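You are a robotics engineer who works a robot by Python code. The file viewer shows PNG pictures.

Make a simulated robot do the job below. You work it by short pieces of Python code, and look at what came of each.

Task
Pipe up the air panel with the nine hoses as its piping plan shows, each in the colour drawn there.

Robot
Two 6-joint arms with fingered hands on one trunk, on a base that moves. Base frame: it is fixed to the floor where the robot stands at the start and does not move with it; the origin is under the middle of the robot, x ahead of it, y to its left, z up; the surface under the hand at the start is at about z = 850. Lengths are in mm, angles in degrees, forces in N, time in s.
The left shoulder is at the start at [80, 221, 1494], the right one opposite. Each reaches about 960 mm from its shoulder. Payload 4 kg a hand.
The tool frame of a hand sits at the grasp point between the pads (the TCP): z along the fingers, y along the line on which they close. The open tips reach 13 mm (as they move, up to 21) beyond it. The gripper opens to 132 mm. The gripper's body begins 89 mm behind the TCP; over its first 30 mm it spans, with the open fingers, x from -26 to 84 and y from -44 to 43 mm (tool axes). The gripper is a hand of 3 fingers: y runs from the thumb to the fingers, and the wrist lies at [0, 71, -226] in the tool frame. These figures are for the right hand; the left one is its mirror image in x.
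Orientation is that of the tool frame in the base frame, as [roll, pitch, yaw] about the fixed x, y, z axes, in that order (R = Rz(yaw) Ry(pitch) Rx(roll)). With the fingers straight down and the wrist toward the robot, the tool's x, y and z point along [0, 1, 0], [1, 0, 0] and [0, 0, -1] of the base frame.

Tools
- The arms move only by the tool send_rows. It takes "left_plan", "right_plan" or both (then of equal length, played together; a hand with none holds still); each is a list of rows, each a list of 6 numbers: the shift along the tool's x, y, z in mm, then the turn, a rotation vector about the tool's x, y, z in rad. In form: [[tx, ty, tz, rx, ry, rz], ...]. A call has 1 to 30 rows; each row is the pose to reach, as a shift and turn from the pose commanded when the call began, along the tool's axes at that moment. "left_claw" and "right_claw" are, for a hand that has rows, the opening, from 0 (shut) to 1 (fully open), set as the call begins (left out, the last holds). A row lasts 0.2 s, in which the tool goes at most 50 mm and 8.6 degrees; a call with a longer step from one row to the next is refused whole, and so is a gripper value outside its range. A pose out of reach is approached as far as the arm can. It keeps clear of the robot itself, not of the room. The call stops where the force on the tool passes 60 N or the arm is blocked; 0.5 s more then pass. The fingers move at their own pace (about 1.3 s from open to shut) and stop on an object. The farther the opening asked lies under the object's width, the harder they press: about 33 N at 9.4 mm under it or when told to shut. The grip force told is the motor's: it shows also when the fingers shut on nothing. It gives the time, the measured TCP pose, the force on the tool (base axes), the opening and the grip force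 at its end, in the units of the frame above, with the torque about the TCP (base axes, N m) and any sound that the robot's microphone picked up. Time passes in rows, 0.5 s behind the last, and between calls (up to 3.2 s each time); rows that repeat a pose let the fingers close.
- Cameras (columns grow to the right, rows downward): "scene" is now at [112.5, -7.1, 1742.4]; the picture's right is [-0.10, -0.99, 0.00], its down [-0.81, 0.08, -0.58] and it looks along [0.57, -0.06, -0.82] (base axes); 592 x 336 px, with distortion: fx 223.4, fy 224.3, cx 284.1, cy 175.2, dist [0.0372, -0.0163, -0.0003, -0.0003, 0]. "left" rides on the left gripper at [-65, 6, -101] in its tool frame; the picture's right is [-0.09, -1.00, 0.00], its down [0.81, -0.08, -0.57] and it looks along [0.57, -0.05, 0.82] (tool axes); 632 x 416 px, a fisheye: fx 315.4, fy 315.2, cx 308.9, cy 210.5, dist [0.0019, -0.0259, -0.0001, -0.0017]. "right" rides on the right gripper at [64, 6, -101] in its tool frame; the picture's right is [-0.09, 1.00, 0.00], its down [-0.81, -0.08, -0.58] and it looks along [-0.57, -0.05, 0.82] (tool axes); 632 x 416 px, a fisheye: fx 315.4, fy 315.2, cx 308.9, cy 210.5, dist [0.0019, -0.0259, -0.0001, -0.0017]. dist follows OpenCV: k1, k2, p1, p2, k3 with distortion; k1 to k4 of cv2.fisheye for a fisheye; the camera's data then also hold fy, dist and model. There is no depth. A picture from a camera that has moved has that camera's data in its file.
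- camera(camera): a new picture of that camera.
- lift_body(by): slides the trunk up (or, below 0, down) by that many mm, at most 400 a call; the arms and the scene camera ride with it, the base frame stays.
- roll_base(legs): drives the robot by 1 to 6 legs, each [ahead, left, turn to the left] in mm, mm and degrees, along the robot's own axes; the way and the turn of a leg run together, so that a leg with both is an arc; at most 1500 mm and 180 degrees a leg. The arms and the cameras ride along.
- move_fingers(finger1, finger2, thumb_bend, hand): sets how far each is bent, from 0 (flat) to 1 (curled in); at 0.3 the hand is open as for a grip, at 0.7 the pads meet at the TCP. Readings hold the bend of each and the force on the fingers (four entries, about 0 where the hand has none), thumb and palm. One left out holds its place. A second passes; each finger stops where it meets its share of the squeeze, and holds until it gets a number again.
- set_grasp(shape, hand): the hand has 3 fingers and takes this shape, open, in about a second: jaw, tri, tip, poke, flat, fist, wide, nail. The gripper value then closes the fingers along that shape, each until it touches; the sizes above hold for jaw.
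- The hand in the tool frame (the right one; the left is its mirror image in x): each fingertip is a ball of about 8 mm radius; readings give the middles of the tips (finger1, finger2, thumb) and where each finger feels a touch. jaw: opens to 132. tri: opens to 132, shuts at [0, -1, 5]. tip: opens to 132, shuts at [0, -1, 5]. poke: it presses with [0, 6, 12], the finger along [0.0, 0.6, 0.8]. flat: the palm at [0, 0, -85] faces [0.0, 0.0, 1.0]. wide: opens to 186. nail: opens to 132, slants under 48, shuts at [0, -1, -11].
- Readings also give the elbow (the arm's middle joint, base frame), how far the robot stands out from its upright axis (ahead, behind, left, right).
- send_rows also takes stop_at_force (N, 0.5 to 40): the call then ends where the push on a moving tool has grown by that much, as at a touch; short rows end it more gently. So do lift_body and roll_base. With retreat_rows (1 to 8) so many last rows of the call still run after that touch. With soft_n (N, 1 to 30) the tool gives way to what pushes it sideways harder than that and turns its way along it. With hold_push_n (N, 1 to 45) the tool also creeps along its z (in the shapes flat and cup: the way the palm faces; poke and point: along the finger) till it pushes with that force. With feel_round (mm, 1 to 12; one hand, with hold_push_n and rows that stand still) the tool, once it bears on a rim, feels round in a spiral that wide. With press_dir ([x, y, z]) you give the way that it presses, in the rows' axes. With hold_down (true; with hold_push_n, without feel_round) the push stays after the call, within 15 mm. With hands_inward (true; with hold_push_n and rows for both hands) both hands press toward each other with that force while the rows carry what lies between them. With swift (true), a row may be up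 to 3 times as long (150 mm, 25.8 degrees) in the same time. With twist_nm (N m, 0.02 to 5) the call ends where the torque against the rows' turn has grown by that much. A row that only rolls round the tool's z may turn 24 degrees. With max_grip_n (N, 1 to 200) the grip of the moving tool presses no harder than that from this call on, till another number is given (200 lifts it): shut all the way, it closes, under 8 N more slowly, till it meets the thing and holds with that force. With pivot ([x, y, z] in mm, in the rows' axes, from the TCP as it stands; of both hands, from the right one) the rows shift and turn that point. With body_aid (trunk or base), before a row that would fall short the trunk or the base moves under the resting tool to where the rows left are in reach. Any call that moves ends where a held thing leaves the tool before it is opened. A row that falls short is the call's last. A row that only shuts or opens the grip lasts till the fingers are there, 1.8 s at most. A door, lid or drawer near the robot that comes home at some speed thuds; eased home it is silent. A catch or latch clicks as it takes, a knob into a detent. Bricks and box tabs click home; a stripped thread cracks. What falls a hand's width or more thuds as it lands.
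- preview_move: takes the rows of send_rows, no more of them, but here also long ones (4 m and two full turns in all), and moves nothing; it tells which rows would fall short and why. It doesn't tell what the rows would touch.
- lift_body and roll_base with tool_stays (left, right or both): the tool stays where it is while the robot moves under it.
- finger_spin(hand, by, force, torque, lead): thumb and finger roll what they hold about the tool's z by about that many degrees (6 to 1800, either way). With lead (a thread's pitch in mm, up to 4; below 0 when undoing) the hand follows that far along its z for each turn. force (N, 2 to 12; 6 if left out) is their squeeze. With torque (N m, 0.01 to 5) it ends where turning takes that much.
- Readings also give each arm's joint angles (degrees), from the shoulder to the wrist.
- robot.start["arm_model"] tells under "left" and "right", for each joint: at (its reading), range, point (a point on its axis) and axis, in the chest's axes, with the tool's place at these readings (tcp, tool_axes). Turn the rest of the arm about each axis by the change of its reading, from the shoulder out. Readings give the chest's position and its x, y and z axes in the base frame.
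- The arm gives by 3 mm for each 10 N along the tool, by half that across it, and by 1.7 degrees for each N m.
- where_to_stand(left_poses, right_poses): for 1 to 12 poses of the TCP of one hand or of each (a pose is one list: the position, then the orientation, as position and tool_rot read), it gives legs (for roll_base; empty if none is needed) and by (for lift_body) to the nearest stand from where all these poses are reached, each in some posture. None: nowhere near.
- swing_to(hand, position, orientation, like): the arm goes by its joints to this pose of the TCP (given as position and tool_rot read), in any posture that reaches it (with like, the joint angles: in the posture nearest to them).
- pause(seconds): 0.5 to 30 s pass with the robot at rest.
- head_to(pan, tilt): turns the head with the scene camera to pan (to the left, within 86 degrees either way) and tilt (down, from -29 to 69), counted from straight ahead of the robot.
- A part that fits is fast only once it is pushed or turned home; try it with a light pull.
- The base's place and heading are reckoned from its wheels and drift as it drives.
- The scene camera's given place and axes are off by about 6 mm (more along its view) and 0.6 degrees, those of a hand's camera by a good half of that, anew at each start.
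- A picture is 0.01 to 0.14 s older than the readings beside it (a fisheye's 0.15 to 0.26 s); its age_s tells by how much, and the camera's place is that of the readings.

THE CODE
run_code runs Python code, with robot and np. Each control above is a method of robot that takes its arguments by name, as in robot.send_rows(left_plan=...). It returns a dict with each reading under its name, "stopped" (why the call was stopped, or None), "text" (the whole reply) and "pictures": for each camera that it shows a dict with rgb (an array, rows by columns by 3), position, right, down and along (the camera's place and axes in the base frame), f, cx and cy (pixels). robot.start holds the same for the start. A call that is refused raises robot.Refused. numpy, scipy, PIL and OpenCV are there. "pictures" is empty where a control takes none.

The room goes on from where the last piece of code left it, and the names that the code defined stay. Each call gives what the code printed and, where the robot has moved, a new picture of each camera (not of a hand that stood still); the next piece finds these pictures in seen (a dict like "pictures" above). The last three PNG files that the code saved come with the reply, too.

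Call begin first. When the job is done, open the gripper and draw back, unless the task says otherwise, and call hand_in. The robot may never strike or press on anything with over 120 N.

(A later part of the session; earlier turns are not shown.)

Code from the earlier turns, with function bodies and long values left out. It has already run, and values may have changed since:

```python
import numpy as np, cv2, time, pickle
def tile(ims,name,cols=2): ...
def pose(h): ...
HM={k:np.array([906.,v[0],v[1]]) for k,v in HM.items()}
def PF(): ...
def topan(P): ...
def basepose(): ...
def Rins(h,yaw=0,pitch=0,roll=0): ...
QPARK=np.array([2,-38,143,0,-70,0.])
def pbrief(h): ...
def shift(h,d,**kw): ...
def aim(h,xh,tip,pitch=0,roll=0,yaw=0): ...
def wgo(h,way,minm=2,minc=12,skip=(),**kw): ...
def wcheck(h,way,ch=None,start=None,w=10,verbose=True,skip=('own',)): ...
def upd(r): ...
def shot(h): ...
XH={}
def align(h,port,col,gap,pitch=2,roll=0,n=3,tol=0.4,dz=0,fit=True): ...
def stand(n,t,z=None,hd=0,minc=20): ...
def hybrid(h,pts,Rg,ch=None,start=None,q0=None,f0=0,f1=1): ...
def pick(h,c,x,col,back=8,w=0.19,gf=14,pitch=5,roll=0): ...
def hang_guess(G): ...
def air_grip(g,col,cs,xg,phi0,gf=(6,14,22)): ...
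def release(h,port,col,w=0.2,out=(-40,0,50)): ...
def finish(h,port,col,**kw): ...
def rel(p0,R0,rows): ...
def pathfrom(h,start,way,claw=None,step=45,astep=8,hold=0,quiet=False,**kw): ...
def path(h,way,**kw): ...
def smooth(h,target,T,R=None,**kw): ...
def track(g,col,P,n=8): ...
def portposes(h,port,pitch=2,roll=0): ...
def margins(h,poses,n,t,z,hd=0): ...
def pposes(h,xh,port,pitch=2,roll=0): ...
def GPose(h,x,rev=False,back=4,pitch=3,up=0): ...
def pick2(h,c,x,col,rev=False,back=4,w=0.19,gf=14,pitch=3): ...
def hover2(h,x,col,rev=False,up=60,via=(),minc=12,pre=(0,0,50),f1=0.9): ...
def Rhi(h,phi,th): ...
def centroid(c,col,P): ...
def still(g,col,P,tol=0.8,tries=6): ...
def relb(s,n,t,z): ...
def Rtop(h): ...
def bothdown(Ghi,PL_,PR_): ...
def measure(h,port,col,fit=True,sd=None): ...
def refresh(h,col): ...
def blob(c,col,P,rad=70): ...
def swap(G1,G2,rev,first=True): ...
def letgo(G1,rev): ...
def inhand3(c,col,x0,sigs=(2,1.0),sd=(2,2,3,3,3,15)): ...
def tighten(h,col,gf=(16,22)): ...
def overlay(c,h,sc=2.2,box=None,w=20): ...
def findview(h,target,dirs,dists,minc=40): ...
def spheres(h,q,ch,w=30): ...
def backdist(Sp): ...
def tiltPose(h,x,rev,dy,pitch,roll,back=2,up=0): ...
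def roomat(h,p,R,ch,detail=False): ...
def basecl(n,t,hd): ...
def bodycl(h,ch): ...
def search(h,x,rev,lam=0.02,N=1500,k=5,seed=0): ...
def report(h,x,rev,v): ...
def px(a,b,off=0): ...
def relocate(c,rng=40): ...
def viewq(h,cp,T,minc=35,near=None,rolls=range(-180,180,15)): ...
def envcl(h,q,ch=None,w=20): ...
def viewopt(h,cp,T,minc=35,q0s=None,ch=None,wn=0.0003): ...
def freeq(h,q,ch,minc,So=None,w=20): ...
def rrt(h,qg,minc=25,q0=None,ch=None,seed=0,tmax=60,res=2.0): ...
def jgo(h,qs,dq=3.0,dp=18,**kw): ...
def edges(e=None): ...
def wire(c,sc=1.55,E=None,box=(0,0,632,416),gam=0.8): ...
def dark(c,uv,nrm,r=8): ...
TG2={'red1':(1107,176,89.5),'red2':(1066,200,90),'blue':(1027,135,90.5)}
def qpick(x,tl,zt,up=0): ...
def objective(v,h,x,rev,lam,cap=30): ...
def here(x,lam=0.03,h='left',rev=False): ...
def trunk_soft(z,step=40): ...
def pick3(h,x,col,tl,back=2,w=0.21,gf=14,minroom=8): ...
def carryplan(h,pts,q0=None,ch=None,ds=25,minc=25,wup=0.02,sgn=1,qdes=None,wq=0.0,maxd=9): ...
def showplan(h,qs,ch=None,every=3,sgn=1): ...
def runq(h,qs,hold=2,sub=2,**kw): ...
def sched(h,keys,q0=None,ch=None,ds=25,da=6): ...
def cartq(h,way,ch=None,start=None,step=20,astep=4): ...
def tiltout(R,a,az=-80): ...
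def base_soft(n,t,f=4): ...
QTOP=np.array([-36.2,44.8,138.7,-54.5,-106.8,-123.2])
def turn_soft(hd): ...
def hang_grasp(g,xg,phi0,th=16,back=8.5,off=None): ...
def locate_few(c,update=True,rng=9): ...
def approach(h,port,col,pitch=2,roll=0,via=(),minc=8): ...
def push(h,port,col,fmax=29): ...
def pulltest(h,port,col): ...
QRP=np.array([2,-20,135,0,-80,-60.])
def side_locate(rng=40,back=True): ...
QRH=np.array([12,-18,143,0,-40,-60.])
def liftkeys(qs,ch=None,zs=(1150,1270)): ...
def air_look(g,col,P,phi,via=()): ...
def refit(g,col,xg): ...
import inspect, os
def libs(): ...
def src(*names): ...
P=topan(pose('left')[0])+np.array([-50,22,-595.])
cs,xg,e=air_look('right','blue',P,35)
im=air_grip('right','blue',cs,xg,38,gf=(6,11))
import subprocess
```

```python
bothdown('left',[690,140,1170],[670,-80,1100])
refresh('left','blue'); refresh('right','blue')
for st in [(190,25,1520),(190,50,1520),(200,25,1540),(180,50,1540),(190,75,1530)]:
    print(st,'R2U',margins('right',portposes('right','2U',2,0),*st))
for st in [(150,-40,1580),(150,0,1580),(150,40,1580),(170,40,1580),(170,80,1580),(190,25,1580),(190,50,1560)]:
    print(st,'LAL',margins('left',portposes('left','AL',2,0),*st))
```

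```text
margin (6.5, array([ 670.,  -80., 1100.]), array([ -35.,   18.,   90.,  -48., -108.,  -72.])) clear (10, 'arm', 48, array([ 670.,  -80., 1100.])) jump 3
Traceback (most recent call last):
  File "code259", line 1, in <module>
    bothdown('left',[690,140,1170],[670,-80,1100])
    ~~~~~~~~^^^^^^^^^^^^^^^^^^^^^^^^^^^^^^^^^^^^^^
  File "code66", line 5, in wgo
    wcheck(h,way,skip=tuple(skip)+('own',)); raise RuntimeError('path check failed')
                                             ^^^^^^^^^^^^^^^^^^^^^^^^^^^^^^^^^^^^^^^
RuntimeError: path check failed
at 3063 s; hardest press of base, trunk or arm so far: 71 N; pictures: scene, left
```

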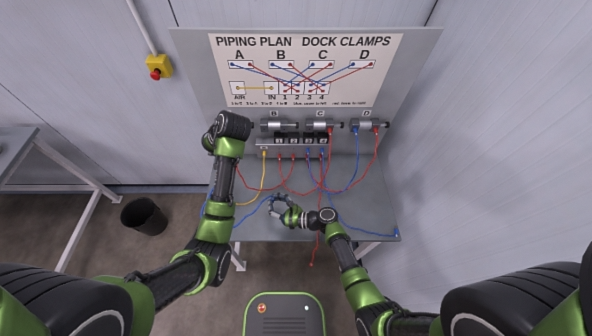

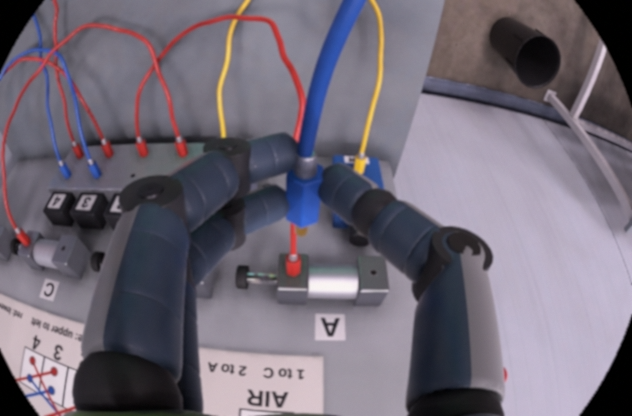

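```python
refresh('left','blue'); refresh('right','blue')
print(pbrief('left'),pbrief('right'),basepose())
Rr=aim('right',XH['right'],HM['IN'],2,0)[1]
for PR in ([700,-110,1060],[720,-130,1080],[690,-140,1050],[680,-120,1030]):
    print(PR); wcheck('right',hybrid('right',[relb(1,640,0,1020),PR],Rr))
for st in [(190,25,1520),(190,50,1520),(200,25,1540),(180,50,1540),(190,75,1530)]:
    print(st,'R2U',margins('right',portposes('right','2U',2,0),*st))
for st in [(150,-40,1580),(150,0,1580),(150,40,1580),(170,40,1580),(170,80,1580),(190,25,1580),(190,50,1560)]:
    print(st,'LAL',margins('left',portposes('left','AL',2,0),*st))
```

```text
left xh [  6.67  -0.8   -6.24   1.91 -15.76  31.16] 0.067 [[-10.6, 5.2, 5.2], [10.4, 8.2, 4.7], [-0.8, -6.2, 4.1]]
right xh [  6.54  -1.07  -6.23  -5.93 -17.32  27.01] 0.144 [[10.7, 4.3, 4.2], [-10.8, 5.8, 5.2], [-0.4, -7.4, 4.1]]
left pan=[ 692.33  140.23 1170.58] F=[0.24 0.79 0.1 ] w=8.9 g=7.1 stop=None right pan=[ 604.05  -21.86 1002.08] F=[-0.11 -0.29  0.5 ] w=6.6 g=10.4 stop=None [104.45 -66.92  -0.32]
[700, -110, 1060]
margin (14.4, array([ 700., -110., 1060.]), array([ -30.,   19.,   83.,  -47., -101.,  -68.])) clear (61, 'arm', 48, array([ 700., -110., 1060.])) jump 3
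[720, -130, 1080]
margin (14.9, array([ 720., -130., 1080.]), array([ -27.,   20.,   84.,  -47., -100.,  -72.])) clear (68, 'arm', 48, array([ 720., -130., 1080.])) jump 3
[690, -140, 1050]
margin (16.3, array([ 690., -140., 1050.]), array([-27.,  15.,  87., -46., -99., -70.])) clear (89, 'arm', 48, array([ 690., -140., 1050.])) jump 3
[680, -120, 1030]
margin (16.6, array([ 680., -120., 1030.]), array([-30.,  15.,  83., -46., -98., -66.])) clear (83, 'arm', 48, array([ 680., -120., 1030.])) jump 3
(190, 25, 1520) R2U [(33, 22.3), (28, 66.0), (23, 95.0), (12, 163.9)]
(190, 50, 1520) R2U [(34, 22.3), (30, 66.0), (24, 95.0), (14, 164.0)]
(200, 25, 1540) R2U [(34, 22.3), (30, 66.0), (24, 95.0), (14, 163.9)]
(180, 50, 1540) R2U [(37, 22.3), (33, 66.0), (27, 95.0), (17, 164.0)]
(190, 75, 1530) R2U [(36, 22.3), (33, 66.0), (27, 95.0), (17, 164.0)]
(150, -40, 1580) LAL [(31, 56.7), (27, 100.0), (21, 132.7), (11, 192.7)]
(150, 0, 1580) LAL [(28, 56.7), (24, 100.0), (19, 132.7), (8, 192.7)]
(150, 40, 1580) LAL [(27, 56.7), (22, 99.9), (16, 132.7), (6, 192.7)]
(170, 40, 1580) LAL [(24, 56.7), (20, 99.9), (15, 132.7), (5, 192.7)]
(170, 80, 1580) LAL [(23, 56.7), (18, 99.9), (13, 132.7), (2, 192.7)]
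(190, 25, 1580) LAL [(23, 56.7), (20, 99.9), (14, 132.7), (4, 192.7)]
(190, 50, 1560) LAL [(20, 56.7), (16, 99.9), (11, 132.7), (1, 192.7)]
at 3063 s; hardest press of base, trunk or arm so far: 71 N; pictures: none, as the robot has not moved
```

```python
wgo('right',hybrid('right',[relb(1,640,0,1020),[690,-150,1085]],Rr),step=30,astep=6,quiet=True)
shift('left',[-10,0,30],quiet=True)
stand(190,25,1520)
print(pbrief('left'),pbrief('right'),basepose())
c=locate_few(shot('right'))
tighten('right','blue')
```

```text
base None [192.27  20.01  -0.52]
left pan=[ 768.14  222.93 1137.08] F=[ 0.76 -0.94  0.2 ] w=8.9 g=7.0 stop=None right pan=[ 775.7   -67.05 1020.88] F=[-0.52 -0.48 -0.2 ] w=6.6 g=10.5 stop=None [192.47  20.1   -0.52]
locate_few ['BR'] x [ 1.8   1.58  1.22  0.   -0.09  0.01] err 0.08
right xh [  7.65  -0.67  -6.44  -6.94 -16.72  27.06] 0.129 [[9.4, 6.4, 2.6], [-10.4, 5.5, 4.6], [-0.7, -7.0, 4.1]]
at 3081 s; hardest press of base, trunk or arm so far: 71 N; pictures: scene, right, left
```

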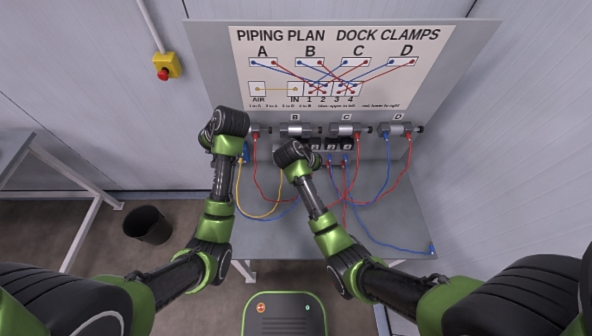

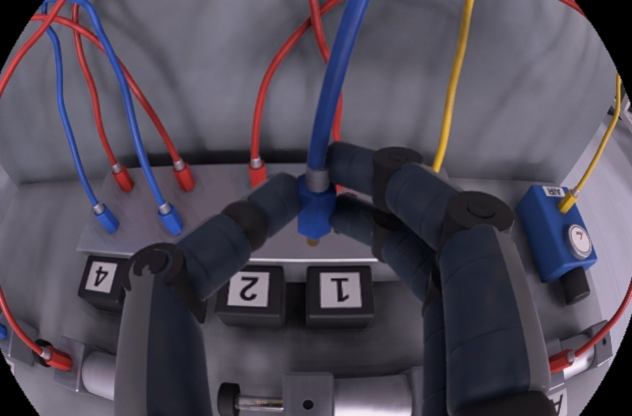

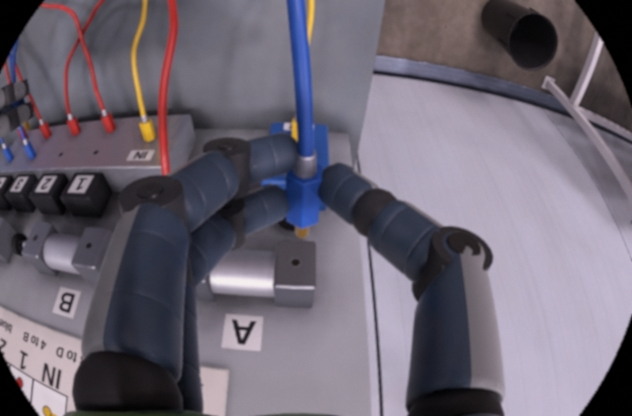

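```python
ims=approach('right','2U','blue',2,0,via=[aim('right',XH['right'],HM['2U']+[-85,0,35],2,0)])
tile(ims,'a.png',2)
```

```text
depth: q [-17.  29.  60. -45. -82. -70.] margin 33 room (21.6, 'parts', 49)
locate_few ['2U'] x [-1.74 -0.72 -0.02 -0.    0.   -0.  ] err 0.0
  align 2U: err=[-14.85  -1.27   1.39] yaw/pitch=[-0.29  1.43] xh=[  7.48  -0.6   -6.26  -7.17 -17.26  27.55] e=0.13 holes=['2U']
  align 2U: err=[-0.07  1.1  -0.58] yaw/pitch=[-0.    1.96] xh=[  7.7   -0.62  -6.53  -7.21 -17.22  27.55] e=0.13 holes=['2U']
locate_few ['2U'] x [ 0.62 -0.08  0.01  0.   -0.   -0.  ] err 0.0
  align 2U: err=[-10.49   1.1   -0.85] yaw/pitch=[-0.07  2.03] xh=[  7.81  -0.61  -6.67  -7.29 -17.15  28.05] e=0.14 holes=['2U']
  align 2U: err=[-1.5   0.46 -0.69] yaw/pitch=[0.28 1.89] xh=[  7.69  -0.62  -6.5   -7.01 -17.12  28.04] e=0.13 holes=['2U']
at 3085 s; hardest press of base, trunk or arm so far: 71 N; pictures: scene, right, a.png
```

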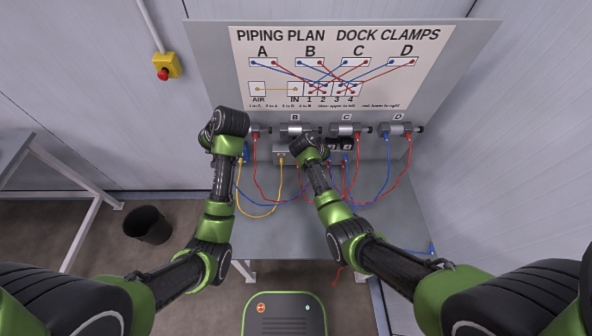

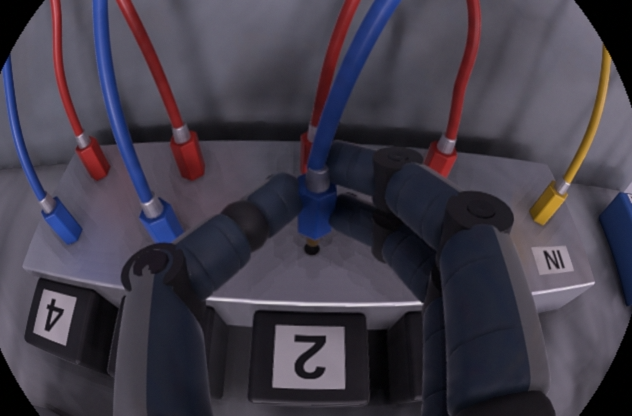

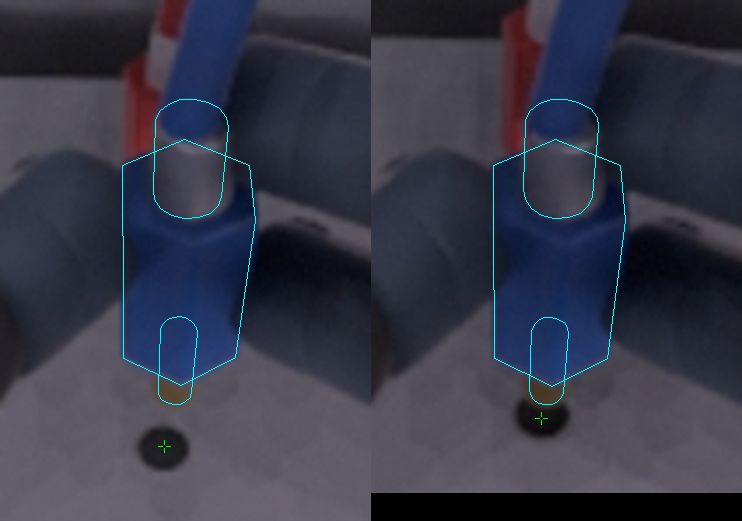

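```python
c=align('right','2U','blue',5,2,0,n=1,tol=0.4)
r=finish('right','2U','blue')
print(r)
```

```text
align 2U: err=[-1.59  0.47 -0.65] yaw/pitch=[0.24 1.79] xh=[  7.63  -0.58  -6.39  -7.04 -17.22  28.32] e=0.13 holes=['2U']
  align 2U: err=[-0.26  1.11  0.57] yaw/pitch=[0.04 2.36] xh=[  7.58  -0.6   -6.37  -7.27 -17.15  27.34] e=0.13 holes=[]
  tip=[-1.37 -0.41 -0.72] F=[ 0.12  0.39 -0.1 ] g=22.3 ff=[8.9, 12.1, 0.0, 0.0, 21.4, 0.1] 
  tip=[ 2.33 -0.7  -0.41] F=[-1.52  1.67 -0.1 ] g=22.4 ff=[9.2, 13.0, 0.0, 0.0, 20.5, 0.0] 
  tip=[2.46 0.43 0.75] F=[-3.83  1.58 -1.4 ] g=21.9 ff=[9.5, 12.4, 0.0, 0.0, 21.1, 0.1] 
  tip=[ 5.99 -0.34  0.21] F=[-4.87  0.83 -0.1 ] g=21.8 ff=[9.8, 12.3, 0.1, 0.0, 21.0, 0.0] 
  tip=[ 7.79 -0.57  0.08] F=[-10.78   0.71  -0.4 ] g=21.8 ff=[11.4, 13.3, 0.0, 0.0, 21.6, 0.0] 
  tip=[ 9.01 -0.04 -0.33] F=[-15.98   0.76   0.8 ] g=22.3 ff=[12.7, 13.3, 0.0, 0.0, 22.7, 0.0] 
  >> heard: snap
  tip=[13.97 -0.27 -0.17] F=[-19.08   2.91   1.5 ] g=22.2 ff=[13.7, 14.1, 0.1, 0.0, 22.0, 0.1] 
  tip=[13.32  0.    0.26] F=[-2.13  1.5  -1.2 ] g=22.0 ff=[10.4, 13.1, 0.1, 0.0, 21.7, 0.0] 
  tip=[12.99  0.11  0.74] F=[ 3.24  0.75 -1.  ] g=22.3 ff=[9.3, 12.5, 0.1, 0.1, 21.6, 0.0] 
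  tip=[12.21 -0.47  1.44] F=[ 4.05  1.01 -2.3 ] g=22.2 ff=[9.3, 12.5, 0.0, 0.0, 20.5, 0.0] 
pull 4.1 depth 12.2 held
  tip=[12.28 -0.6   1.18] F=[ 2.1  2.1 -0.3] g=22.4 ff=[9.4, 12.6, 0.0, 0.1, 20.4, 0.1] 
seat 2U (array([-1.35, 37.56]), 0.13834009706831635)
True
at 3107 s; hardest press of base, trunk or arm so far: 71 N; pictures: scene, right, a.png
```

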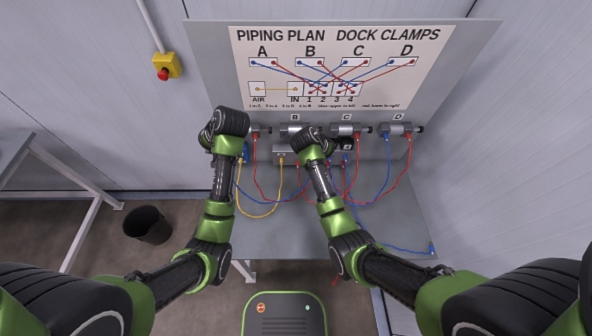

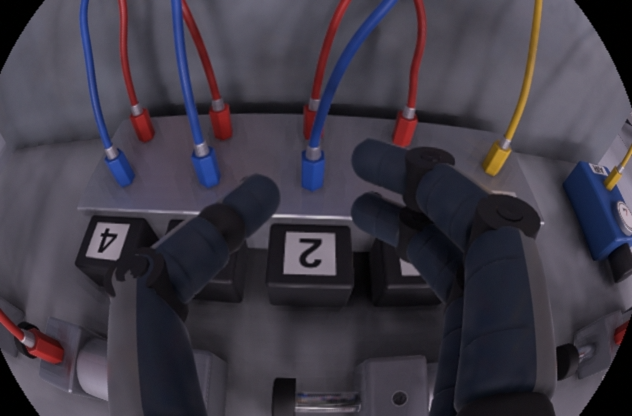

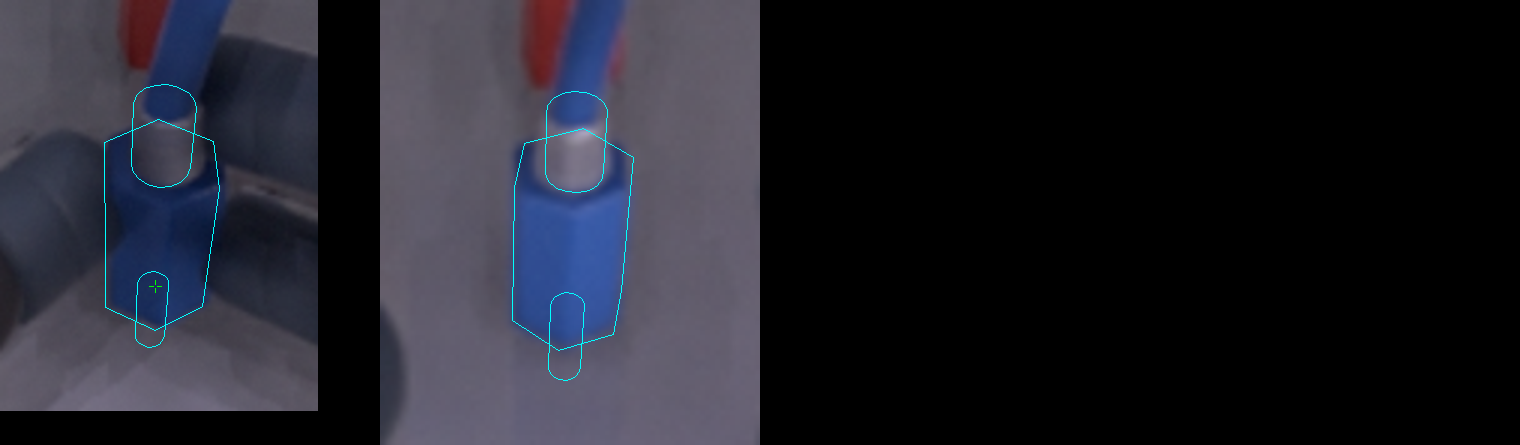

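```python
print(pbrief('right'))
wgo('right',hybrid('right',[[790,-120,1110],[740,-180,1220]],Rins('right',10,30)),step=25,astep=6,quiet=True)
stand(150,-20,1580)
print(pbrief('left'),pbrief('right'),basepose())
c=locate_few(shot('left'))
tighten('left','blue')
ims=approach('left','AL','blue',2,0,via=[aim('left',XH['left'],HM['AL']+[-90,0,35],2,0)])
tile(ims,'a.png',2)
```

```text
right pan=[ 834.35 -115.5  1021.78] F=[-0.66  0.83 -1.4 ] w=26.7 g=0.0 stop=None
base None [146.49 -22.46  -0.31]
left pan=[ 729.25  185.01 1190.38] F=[-1.    0.05 -0.2 ] w=8.9 g=6.8 stop=None right pan=[ 700.35 -218.18 1275.18] F=[ 0.1 -0.1 -1.1] w=26.7 g=0.1 stop=None [146.49 -22.46  -0.31]
locate_few ['AL', 'BR', '1U'] x [ 0.36 -0.99 -0.13  0.08 -0.02  0.02] err 0.18
left xh [  6.73  -0.78  -5.46   2.39 -13.09  39.12] 0.06 [[-10.7, 6.3, 4.8], [10.8, 8.0, 4.9], [-0.4, -4.8, 3.3]]
depth: q [ -4.  37.  62. -42. -87. -84.] margin 28 room (50.1, 'panel', 49)
locate_few ['AL', 'BL'] x [-0.3   0.6   0.16 -0.06 -0.01  0.24] err 0.04
  align AL: err=[-11.95  -0.13  -0.33] yaw/pitch=[0.59 2.13] xh=[  6.94  -0.92  -5.72   2.64 -13.08  36.74] e=0.14 holes=['AL', 'BL']
  align AL: err=[-1.25  0.67 -0.23] yaw/pitch=[0.14 2.18] xh=[  7.06  -0.94  -5.86   2.76 -12.94  36.22] e=0.13 holes=['AL', 'BL']
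locate_few ['AL', 'BL'] x [-0.    0.7  -0.18  0.06  0.01 -0.24] err 0.04
  align AL: err=[-11.82   0.66  -0.48] yaw/pitch=[-0.12  2.21] xh=[  7.1   -0.94  -5.94   2.62 -12.9   36.38] e=0.14 holes=['AL', 'BL']
  align AL: err=[-0.99  1.15  2.15] yaw/pitch=[-0.14  2.33] xh=[  7.24  -0.89  -5.95   2.74 -12.3   36.37] e=0.09 holes=[]
  align AL: err=[ 0.52  0.09 -0.33] yaw/pitch=[0.03 2.37] xh=[  7.17  -0.89  -5.9    2.66 -12.23  36.33] e=0.08 holes=['BL']
at 3122 s; hardest press of base, trunk or arm so far: 71 N; pictures: scene, right, left, a.png
```

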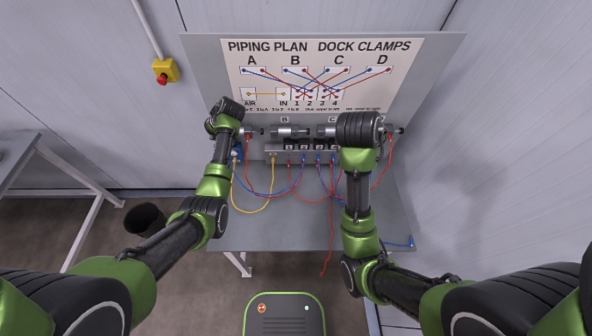

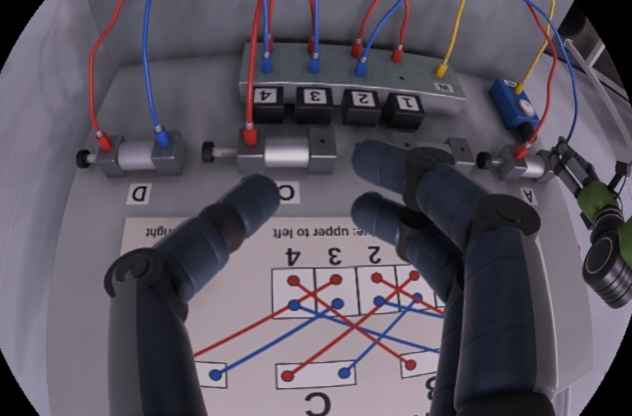

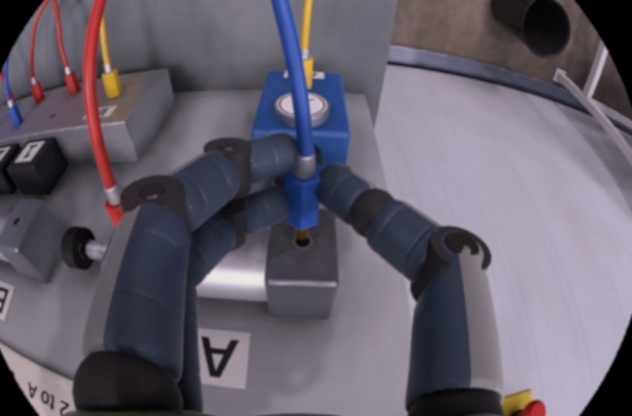

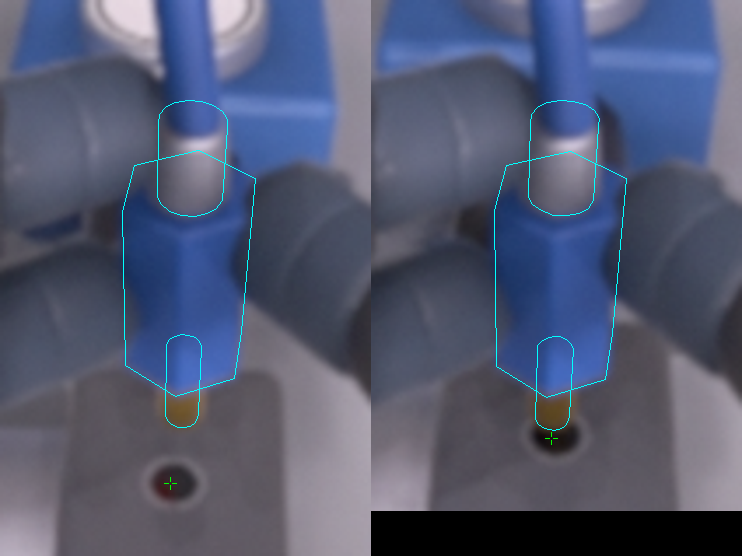

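```python
r=finish('left','AL','blue')
print(r)
```

```text
tip=[-0.91 -0.64 -0.64] F=[-0.64  1.33  0.1 ] g=15.6 ff=[6.8, 7.4, 0.0, 0.0, 15.3, 0.0] 
  tip=[ 1.13  0.46 -0.76] F=[-1.77 -1.52  1.4 ] g=15.4 ff=[6.7, 8.1, 0.0, 0.0, 14.9, 0.0] 
  tip=[3.29 0.37 0.06] F=[-6.18  0.59  0.5 ] g=22.0 ff=[9.5, 10.6, 0.0, 0.1, 21.9, 0.0] 
  tip=[6.32 0.6  0.12] F=[-7.21  0.04  1.2 ] g=22.0 ff=[9.8, 10.7, 0.1, 0.0, 21.5, 0.1] 
  tip=[ 8.6   0.2  -0.19] F=[-13.64  -0.46   1.3 ] g=21.5 ff=[10.8, 11.1, 0.0, 0.0, 22.2, 0.0] 
  >> heard: snap
  tip=[12.32  0.97  0.74] F=[-11.9    0.26   1.3 ] g=21.5 ff=[10.9, 11.1, 0.0, 0.0, 22.3, 0.1] 
  tip=[12.16  0.81  0.92] F=[1.25 1.14 2.1 ] g=21.7 ff=[9.6, 10.4, 0.0, 0.1, 22.9, 0.1] 
  tip=[12.    0.6   0.93] F=[3.14 2.96 0.4 ] g=22.5 ff=[9.5, 10.4, 0.1, 0.0, 22.9, 0.1] 
  tip=[11.83  0.64  0.83] F=[3.16 1.25 2.4 ] g=22.4 ff=[9.6, 10.5, 0.0, 0.0, 22.8, 0.1] 
  tip=[11.26  0.57  0.44] F=[9.76 1.04 0.9 ] g=22.3 ff=[9.4, 10.3, 0.1, 0.0, 21.7, 0.0] 
pull 9.8 depth 11.3 held
  tip=[11.67  0.69  0.68] F=[1.75 1.12 1.  ] g=15.7 ff=[7.5, 8.2, 0.1, 0.0, 17.4, 0.0] 
seat AL (array([-0.25, 49.3 ]), 0.16407436293433475)
True
at 3143 s; hardest press of base, trunk or arm so far: 71 N; pictures: scene, left, a.png
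```

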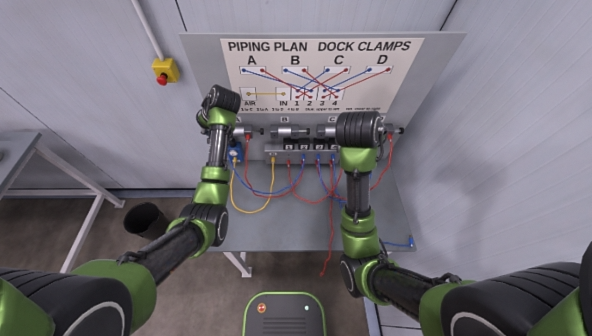

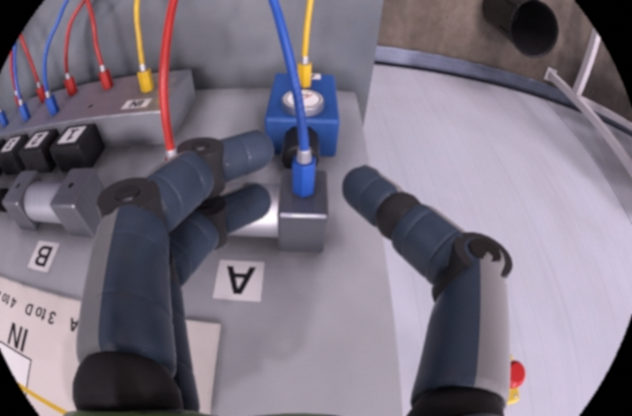

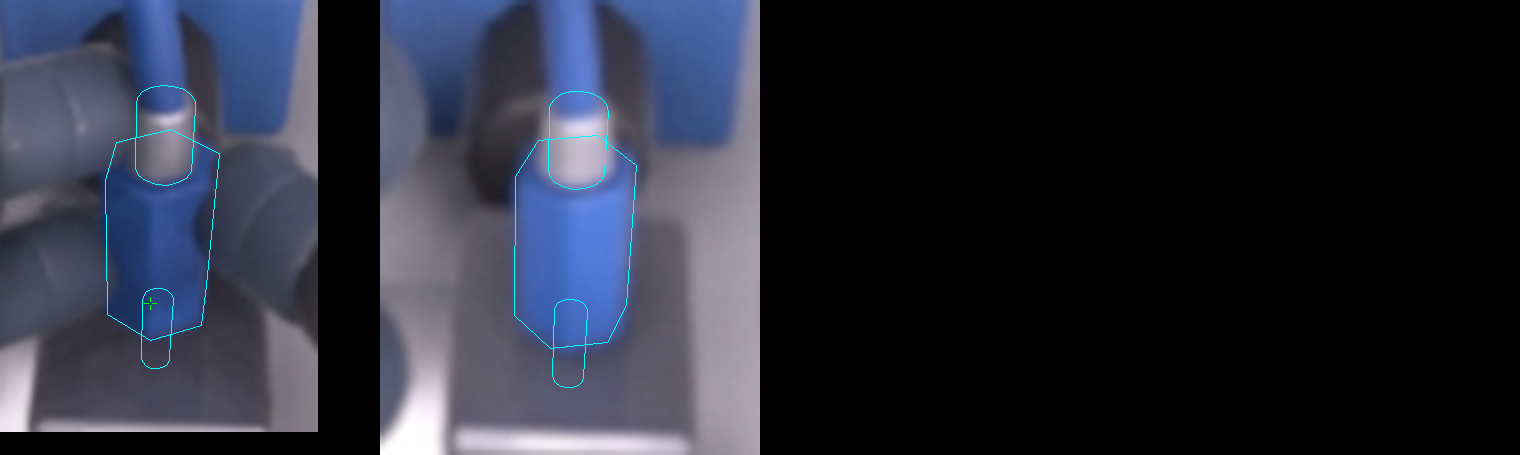

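```python
wgo('left',hybrid('left',[[780,210,1210],[720,200,1280]],Rins('left',-10,30)),step=25,astep=6,quiet=True)
src('side_locate','here','qpick','liftkeys','tiltPose','pick3','trunk_soft','base_soft','turn_soft','runq','jgo')
```

```text
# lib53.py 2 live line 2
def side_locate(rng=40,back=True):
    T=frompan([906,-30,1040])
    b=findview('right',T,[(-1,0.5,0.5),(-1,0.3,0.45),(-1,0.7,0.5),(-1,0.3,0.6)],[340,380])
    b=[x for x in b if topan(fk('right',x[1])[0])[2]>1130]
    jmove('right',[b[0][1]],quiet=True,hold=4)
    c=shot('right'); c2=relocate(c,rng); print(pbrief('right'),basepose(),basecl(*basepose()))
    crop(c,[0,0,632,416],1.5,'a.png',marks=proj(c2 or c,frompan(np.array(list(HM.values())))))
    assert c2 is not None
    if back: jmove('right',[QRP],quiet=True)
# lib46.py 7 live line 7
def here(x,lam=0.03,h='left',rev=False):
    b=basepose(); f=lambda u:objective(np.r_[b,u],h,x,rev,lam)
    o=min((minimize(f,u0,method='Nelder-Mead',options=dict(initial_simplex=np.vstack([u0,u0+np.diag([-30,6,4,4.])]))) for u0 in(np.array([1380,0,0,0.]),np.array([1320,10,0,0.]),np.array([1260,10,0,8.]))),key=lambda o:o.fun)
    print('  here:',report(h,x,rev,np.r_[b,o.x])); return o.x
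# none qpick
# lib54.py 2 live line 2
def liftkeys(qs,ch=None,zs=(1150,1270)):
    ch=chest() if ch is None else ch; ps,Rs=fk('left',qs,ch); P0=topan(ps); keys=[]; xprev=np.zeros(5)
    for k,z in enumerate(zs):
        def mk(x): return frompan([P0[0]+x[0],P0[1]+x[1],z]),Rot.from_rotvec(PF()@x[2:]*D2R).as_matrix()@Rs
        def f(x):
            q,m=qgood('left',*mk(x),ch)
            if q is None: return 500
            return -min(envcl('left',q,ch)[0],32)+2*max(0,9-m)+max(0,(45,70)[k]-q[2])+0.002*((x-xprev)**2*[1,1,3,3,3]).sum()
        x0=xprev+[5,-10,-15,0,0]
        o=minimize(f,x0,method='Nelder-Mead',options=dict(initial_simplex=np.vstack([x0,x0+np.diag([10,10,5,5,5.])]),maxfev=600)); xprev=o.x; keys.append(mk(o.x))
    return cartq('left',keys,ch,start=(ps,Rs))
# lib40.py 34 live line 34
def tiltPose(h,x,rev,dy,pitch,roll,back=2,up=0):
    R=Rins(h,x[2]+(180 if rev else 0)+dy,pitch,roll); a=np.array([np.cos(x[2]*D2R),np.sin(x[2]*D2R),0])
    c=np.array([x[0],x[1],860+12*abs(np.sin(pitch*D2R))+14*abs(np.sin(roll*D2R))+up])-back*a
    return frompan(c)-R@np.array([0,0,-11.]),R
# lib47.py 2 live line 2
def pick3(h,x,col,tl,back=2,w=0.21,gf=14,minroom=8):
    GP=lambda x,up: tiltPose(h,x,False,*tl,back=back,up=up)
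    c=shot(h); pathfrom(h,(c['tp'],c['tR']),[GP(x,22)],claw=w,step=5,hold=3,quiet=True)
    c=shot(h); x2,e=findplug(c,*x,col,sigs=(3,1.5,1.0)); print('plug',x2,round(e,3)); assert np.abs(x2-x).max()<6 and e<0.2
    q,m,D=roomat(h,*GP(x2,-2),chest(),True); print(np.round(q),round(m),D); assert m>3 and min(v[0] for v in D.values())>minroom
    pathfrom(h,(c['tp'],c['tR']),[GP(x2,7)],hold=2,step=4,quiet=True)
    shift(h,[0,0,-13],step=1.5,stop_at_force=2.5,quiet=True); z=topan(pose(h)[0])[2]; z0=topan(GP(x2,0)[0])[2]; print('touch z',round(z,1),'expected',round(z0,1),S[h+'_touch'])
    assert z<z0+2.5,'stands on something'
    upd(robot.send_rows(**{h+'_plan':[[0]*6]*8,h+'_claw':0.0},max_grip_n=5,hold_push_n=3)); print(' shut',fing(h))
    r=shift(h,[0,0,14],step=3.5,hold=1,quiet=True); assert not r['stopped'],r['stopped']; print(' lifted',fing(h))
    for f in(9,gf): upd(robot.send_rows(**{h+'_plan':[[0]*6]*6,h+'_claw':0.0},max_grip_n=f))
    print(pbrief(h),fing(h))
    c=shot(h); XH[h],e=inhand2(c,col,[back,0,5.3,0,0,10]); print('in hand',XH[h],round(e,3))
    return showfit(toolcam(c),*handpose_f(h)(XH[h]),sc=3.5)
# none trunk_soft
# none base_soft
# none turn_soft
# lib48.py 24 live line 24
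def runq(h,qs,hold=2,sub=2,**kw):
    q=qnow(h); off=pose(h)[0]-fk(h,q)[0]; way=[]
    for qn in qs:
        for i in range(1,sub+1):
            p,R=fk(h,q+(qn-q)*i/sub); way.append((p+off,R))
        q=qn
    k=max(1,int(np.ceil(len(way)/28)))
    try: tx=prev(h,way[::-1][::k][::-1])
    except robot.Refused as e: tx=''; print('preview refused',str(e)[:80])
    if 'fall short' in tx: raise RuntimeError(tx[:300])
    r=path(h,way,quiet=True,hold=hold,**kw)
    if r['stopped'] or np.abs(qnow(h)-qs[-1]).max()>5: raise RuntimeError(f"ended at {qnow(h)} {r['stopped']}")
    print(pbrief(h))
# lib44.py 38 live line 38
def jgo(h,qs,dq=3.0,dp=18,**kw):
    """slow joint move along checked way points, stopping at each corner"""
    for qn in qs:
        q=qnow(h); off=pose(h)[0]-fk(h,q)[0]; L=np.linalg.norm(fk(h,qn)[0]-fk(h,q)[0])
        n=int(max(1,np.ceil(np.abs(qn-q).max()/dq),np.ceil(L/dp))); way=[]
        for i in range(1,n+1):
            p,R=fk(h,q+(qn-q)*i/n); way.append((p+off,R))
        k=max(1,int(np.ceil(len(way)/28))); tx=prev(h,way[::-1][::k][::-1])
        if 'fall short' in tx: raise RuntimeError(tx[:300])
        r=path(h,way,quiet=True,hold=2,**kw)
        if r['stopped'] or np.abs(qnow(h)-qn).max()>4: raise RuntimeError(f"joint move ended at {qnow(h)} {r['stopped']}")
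at 3146 s; hardest press of base, trunk or arm so far: 71 N; pictures: scene, left
```

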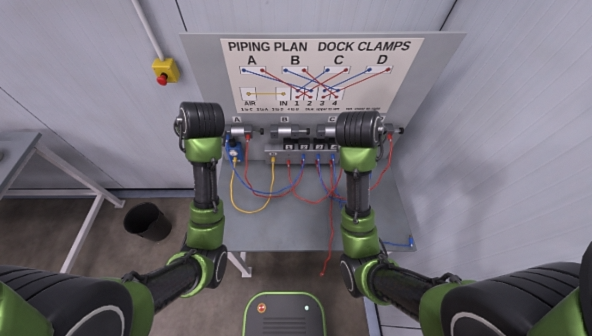

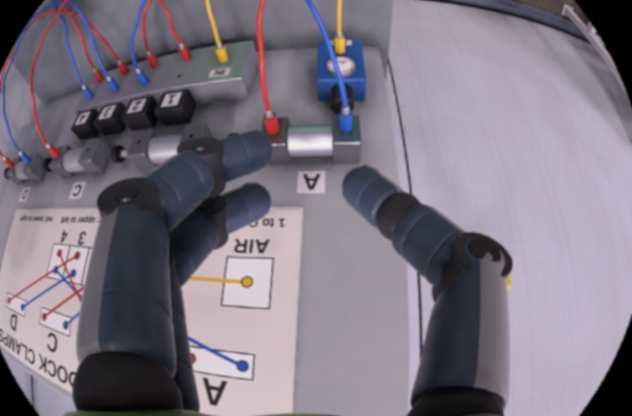

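```python
src('search','report','envcl','showplan','sched','cartq','findplug','findview','rrt','jmove','bodycheck','pan_sph')
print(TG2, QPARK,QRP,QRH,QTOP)
```

```text
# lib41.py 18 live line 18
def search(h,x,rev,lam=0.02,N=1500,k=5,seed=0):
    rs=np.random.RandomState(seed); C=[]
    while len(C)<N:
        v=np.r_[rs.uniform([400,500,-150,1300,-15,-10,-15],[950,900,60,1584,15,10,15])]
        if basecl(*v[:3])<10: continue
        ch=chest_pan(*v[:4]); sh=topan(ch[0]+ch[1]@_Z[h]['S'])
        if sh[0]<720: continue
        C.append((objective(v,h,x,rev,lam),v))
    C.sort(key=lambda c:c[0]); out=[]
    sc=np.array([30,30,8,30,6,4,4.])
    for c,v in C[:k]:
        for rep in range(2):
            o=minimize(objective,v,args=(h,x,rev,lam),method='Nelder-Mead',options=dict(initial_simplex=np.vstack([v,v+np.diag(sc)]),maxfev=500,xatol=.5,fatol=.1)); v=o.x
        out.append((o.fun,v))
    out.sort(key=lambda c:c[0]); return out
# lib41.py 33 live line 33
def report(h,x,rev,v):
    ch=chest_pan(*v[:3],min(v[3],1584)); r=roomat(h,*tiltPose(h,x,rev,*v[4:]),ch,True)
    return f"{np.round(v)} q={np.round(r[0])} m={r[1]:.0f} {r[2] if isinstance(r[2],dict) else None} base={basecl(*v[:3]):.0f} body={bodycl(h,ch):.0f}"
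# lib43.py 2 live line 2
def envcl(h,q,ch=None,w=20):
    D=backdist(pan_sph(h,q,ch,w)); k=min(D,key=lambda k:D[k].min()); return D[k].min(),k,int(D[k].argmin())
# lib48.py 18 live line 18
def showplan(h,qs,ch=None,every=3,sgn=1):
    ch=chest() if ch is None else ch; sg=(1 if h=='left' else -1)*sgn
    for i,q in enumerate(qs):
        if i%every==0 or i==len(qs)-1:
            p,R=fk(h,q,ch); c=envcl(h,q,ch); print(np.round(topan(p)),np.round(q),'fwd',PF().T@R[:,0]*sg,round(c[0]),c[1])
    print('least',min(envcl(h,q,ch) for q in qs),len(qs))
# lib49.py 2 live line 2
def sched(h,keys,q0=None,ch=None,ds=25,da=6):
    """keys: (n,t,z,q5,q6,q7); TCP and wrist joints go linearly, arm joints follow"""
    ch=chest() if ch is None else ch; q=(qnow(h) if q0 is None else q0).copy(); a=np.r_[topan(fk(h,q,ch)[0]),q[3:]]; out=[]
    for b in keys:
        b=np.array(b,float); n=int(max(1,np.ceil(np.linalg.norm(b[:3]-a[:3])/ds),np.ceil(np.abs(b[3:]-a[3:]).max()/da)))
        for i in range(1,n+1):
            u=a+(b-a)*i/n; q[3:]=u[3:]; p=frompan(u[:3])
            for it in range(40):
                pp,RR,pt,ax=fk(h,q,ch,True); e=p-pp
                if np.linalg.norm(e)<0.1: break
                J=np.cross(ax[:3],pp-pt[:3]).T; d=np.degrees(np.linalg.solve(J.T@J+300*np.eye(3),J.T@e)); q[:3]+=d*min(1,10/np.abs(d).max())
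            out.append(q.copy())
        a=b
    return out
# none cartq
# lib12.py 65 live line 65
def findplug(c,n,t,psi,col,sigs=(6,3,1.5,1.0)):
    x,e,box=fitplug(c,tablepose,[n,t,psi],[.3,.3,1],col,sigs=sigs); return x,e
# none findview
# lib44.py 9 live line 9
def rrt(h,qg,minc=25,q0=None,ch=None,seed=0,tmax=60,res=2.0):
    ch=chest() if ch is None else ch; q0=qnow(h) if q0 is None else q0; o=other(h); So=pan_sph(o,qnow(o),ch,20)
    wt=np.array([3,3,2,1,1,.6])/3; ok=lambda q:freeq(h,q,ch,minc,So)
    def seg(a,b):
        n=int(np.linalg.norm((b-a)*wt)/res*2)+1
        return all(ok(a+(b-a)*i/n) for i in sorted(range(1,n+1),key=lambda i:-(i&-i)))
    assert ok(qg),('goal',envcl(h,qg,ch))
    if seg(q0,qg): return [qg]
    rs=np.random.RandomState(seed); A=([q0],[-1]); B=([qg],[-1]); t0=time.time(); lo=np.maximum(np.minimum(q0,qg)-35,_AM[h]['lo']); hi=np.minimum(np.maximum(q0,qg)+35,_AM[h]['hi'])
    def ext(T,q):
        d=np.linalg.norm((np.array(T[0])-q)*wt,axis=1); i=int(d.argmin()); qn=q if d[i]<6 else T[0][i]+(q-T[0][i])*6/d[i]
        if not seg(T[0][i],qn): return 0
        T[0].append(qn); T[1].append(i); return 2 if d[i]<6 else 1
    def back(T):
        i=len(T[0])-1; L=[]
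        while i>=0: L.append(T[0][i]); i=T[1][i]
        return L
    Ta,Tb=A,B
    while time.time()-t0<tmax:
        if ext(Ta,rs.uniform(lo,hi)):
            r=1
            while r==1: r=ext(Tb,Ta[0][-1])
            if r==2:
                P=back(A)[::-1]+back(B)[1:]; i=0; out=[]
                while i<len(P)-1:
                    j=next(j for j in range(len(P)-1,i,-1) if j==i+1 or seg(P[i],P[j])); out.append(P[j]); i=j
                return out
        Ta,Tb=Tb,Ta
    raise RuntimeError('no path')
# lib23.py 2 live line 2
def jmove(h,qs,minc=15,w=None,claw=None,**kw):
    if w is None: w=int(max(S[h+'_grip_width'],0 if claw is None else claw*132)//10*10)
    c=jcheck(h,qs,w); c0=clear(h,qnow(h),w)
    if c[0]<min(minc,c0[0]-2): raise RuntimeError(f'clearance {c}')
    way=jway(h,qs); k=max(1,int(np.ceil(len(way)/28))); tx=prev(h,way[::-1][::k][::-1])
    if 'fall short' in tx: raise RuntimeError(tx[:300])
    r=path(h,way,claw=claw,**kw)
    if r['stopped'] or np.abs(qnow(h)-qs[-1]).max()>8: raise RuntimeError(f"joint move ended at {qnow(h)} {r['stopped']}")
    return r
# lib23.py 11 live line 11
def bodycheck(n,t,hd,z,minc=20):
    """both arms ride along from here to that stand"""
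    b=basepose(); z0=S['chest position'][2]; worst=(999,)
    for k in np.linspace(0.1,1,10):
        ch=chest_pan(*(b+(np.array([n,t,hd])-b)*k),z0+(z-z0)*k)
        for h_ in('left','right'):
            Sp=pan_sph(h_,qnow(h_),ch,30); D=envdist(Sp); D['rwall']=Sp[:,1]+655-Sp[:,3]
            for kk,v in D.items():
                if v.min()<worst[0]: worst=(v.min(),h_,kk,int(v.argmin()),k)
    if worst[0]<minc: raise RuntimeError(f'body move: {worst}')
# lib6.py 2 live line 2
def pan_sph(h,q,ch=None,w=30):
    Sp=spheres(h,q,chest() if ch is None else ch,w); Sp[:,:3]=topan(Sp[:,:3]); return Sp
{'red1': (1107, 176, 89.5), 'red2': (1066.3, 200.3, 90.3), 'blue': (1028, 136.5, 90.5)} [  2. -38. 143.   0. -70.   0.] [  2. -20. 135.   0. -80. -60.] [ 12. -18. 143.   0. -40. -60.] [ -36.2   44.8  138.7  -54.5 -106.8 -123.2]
at 3146 s; hardest press of base, trunk or arm so far: 71 N; pictures: none, as the robot has not moved
```

```python
src('backdist','roomat','objective','spheres','basecl','bodycl','freeq','chest_pan','tablemap')
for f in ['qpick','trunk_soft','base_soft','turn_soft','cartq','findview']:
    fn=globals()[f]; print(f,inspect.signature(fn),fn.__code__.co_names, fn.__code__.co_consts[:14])
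print(sorted(os.listdir('/workdir/runs/start0/pics'))[-8:], len(os.listdir('/workdir/runs/start0/pics')))
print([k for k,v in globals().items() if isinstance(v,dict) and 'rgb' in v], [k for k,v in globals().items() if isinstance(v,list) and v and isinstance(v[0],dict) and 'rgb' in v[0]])
```

```text
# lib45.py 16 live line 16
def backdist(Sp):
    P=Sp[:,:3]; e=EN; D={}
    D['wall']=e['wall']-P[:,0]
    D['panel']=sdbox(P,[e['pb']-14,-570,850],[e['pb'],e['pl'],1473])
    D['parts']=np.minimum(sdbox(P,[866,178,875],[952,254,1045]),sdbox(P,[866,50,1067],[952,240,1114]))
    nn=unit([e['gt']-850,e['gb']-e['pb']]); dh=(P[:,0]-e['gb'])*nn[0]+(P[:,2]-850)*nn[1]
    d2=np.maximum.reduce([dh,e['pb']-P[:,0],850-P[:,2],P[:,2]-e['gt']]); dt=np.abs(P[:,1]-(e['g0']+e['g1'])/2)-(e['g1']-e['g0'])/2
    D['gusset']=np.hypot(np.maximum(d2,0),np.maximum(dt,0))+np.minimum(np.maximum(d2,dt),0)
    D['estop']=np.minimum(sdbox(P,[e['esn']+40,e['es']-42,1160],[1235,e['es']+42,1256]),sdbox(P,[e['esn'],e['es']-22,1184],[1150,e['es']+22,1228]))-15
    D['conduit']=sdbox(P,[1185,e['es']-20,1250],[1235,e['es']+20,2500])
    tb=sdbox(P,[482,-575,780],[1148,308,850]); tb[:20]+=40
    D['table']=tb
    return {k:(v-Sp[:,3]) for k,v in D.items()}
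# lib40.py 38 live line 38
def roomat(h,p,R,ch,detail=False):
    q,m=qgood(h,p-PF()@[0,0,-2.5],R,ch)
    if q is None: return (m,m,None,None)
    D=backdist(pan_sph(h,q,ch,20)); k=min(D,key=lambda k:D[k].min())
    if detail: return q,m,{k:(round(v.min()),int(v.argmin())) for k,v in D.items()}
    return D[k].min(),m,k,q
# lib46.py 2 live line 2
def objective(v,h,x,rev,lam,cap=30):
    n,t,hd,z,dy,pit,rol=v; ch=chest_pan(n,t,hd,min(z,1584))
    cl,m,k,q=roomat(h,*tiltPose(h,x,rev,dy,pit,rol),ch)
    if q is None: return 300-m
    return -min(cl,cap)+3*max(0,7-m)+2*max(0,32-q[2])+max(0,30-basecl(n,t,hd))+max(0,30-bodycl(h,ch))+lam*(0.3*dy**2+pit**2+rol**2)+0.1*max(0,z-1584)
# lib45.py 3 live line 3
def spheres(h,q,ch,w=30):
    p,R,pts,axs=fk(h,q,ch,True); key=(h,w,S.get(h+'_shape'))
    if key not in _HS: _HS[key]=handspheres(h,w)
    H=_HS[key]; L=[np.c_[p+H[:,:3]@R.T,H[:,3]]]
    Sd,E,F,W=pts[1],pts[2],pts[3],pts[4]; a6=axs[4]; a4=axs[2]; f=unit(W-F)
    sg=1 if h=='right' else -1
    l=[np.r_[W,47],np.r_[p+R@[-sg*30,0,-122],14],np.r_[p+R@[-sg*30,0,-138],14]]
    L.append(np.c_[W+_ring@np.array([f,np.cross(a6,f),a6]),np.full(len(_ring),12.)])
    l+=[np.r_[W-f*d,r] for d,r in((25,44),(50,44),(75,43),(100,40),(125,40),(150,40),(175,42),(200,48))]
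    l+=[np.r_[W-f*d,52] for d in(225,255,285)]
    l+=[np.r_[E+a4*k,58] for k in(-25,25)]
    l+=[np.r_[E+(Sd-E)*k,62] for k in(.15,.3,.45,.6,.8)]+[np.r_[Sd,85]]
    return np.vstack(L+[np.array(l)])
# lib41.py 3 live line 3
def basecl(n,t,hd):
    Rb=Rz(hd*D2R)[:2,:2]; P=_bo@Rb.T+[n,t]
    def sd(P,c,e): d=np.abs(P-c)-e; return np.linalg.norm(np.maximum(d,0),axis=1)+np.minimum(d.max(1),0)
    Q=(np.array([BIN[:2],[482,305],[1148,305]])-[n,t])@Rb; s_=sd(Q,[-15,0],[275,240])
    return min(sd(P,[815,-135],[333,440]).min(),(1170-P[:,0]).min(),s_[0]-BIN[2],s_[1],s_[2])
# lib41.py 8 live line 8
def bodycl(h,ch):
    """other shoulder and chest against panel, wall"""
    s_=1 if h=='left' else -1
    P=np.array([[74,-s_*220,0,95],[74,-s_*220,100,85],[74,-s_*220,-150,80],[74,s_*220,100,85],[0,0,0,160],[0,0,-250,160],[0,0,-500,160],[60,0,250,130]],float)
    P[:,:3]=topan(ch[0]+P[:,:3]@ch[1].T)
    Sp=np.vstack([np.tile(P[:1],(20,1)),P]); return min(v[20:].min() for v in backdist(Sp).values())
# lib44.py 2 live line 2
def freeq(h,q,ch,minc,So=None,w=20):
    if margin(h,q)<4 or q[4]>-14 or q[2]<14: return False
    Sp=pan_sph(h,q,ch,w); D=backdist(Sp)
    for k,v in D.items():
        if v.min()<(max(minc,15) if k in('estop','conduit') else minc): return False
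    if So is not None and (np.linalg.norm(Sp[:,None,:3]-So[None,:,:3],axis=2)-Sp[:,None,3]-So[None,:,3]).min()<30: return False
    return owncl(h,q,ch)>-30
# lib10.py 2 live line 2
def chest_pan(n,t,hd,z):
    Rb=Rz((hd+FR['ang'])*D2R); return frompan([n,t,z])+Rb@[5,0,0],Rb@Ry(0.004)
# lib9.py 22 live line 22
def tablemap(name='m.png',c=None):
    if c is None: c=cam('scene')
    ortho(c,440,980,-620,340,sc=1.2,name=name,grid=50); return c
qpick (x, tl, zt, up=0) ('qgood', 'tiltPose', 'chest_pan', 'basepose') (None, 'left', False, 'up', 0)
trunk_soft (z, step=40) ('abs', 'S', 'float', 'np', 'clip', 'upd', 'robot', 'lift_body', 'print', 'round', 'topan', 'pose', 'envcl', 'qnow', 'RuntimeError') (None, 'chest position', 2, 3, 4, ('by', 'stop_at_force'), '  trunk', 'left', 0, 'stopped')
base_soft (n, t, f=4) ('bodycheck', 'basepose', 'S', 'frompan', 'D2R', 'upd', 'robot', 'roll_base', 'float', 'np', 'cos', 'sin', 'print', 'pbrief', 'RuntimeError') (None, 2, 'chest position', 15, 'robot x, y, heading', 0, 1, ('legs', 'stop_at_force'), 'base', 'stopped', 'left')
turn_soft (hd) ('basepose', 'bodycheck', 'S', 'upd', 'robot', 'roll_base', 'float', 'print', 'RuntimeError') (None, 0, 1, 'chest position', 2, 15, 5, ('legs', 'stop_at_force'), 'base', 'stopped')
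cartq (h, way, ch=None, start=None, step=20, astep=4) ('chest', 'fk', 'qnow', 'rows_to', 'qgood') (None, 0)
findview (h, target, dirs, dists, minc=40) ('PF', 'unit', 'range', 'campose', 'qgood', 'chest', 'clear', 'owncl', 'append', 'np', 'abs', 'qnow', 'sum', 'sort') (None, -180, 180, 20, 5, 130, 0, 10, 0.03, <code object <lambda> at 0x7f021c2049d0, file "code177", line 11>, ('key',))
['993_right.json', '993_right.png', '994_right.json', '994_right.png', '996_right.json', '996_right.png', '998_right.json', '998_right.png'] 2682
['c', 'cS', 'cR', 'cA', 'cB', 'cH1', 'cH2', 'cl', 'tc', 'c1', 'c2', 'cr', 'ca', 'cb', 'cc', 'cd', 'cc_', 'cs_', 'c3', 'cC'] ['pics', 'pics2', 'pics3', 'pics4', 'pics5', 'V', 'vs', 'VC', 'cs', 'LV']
at 3146 s; hardest press of base, trunk or arm so far: 71 N; pictures: none, as the robot has not moved
```

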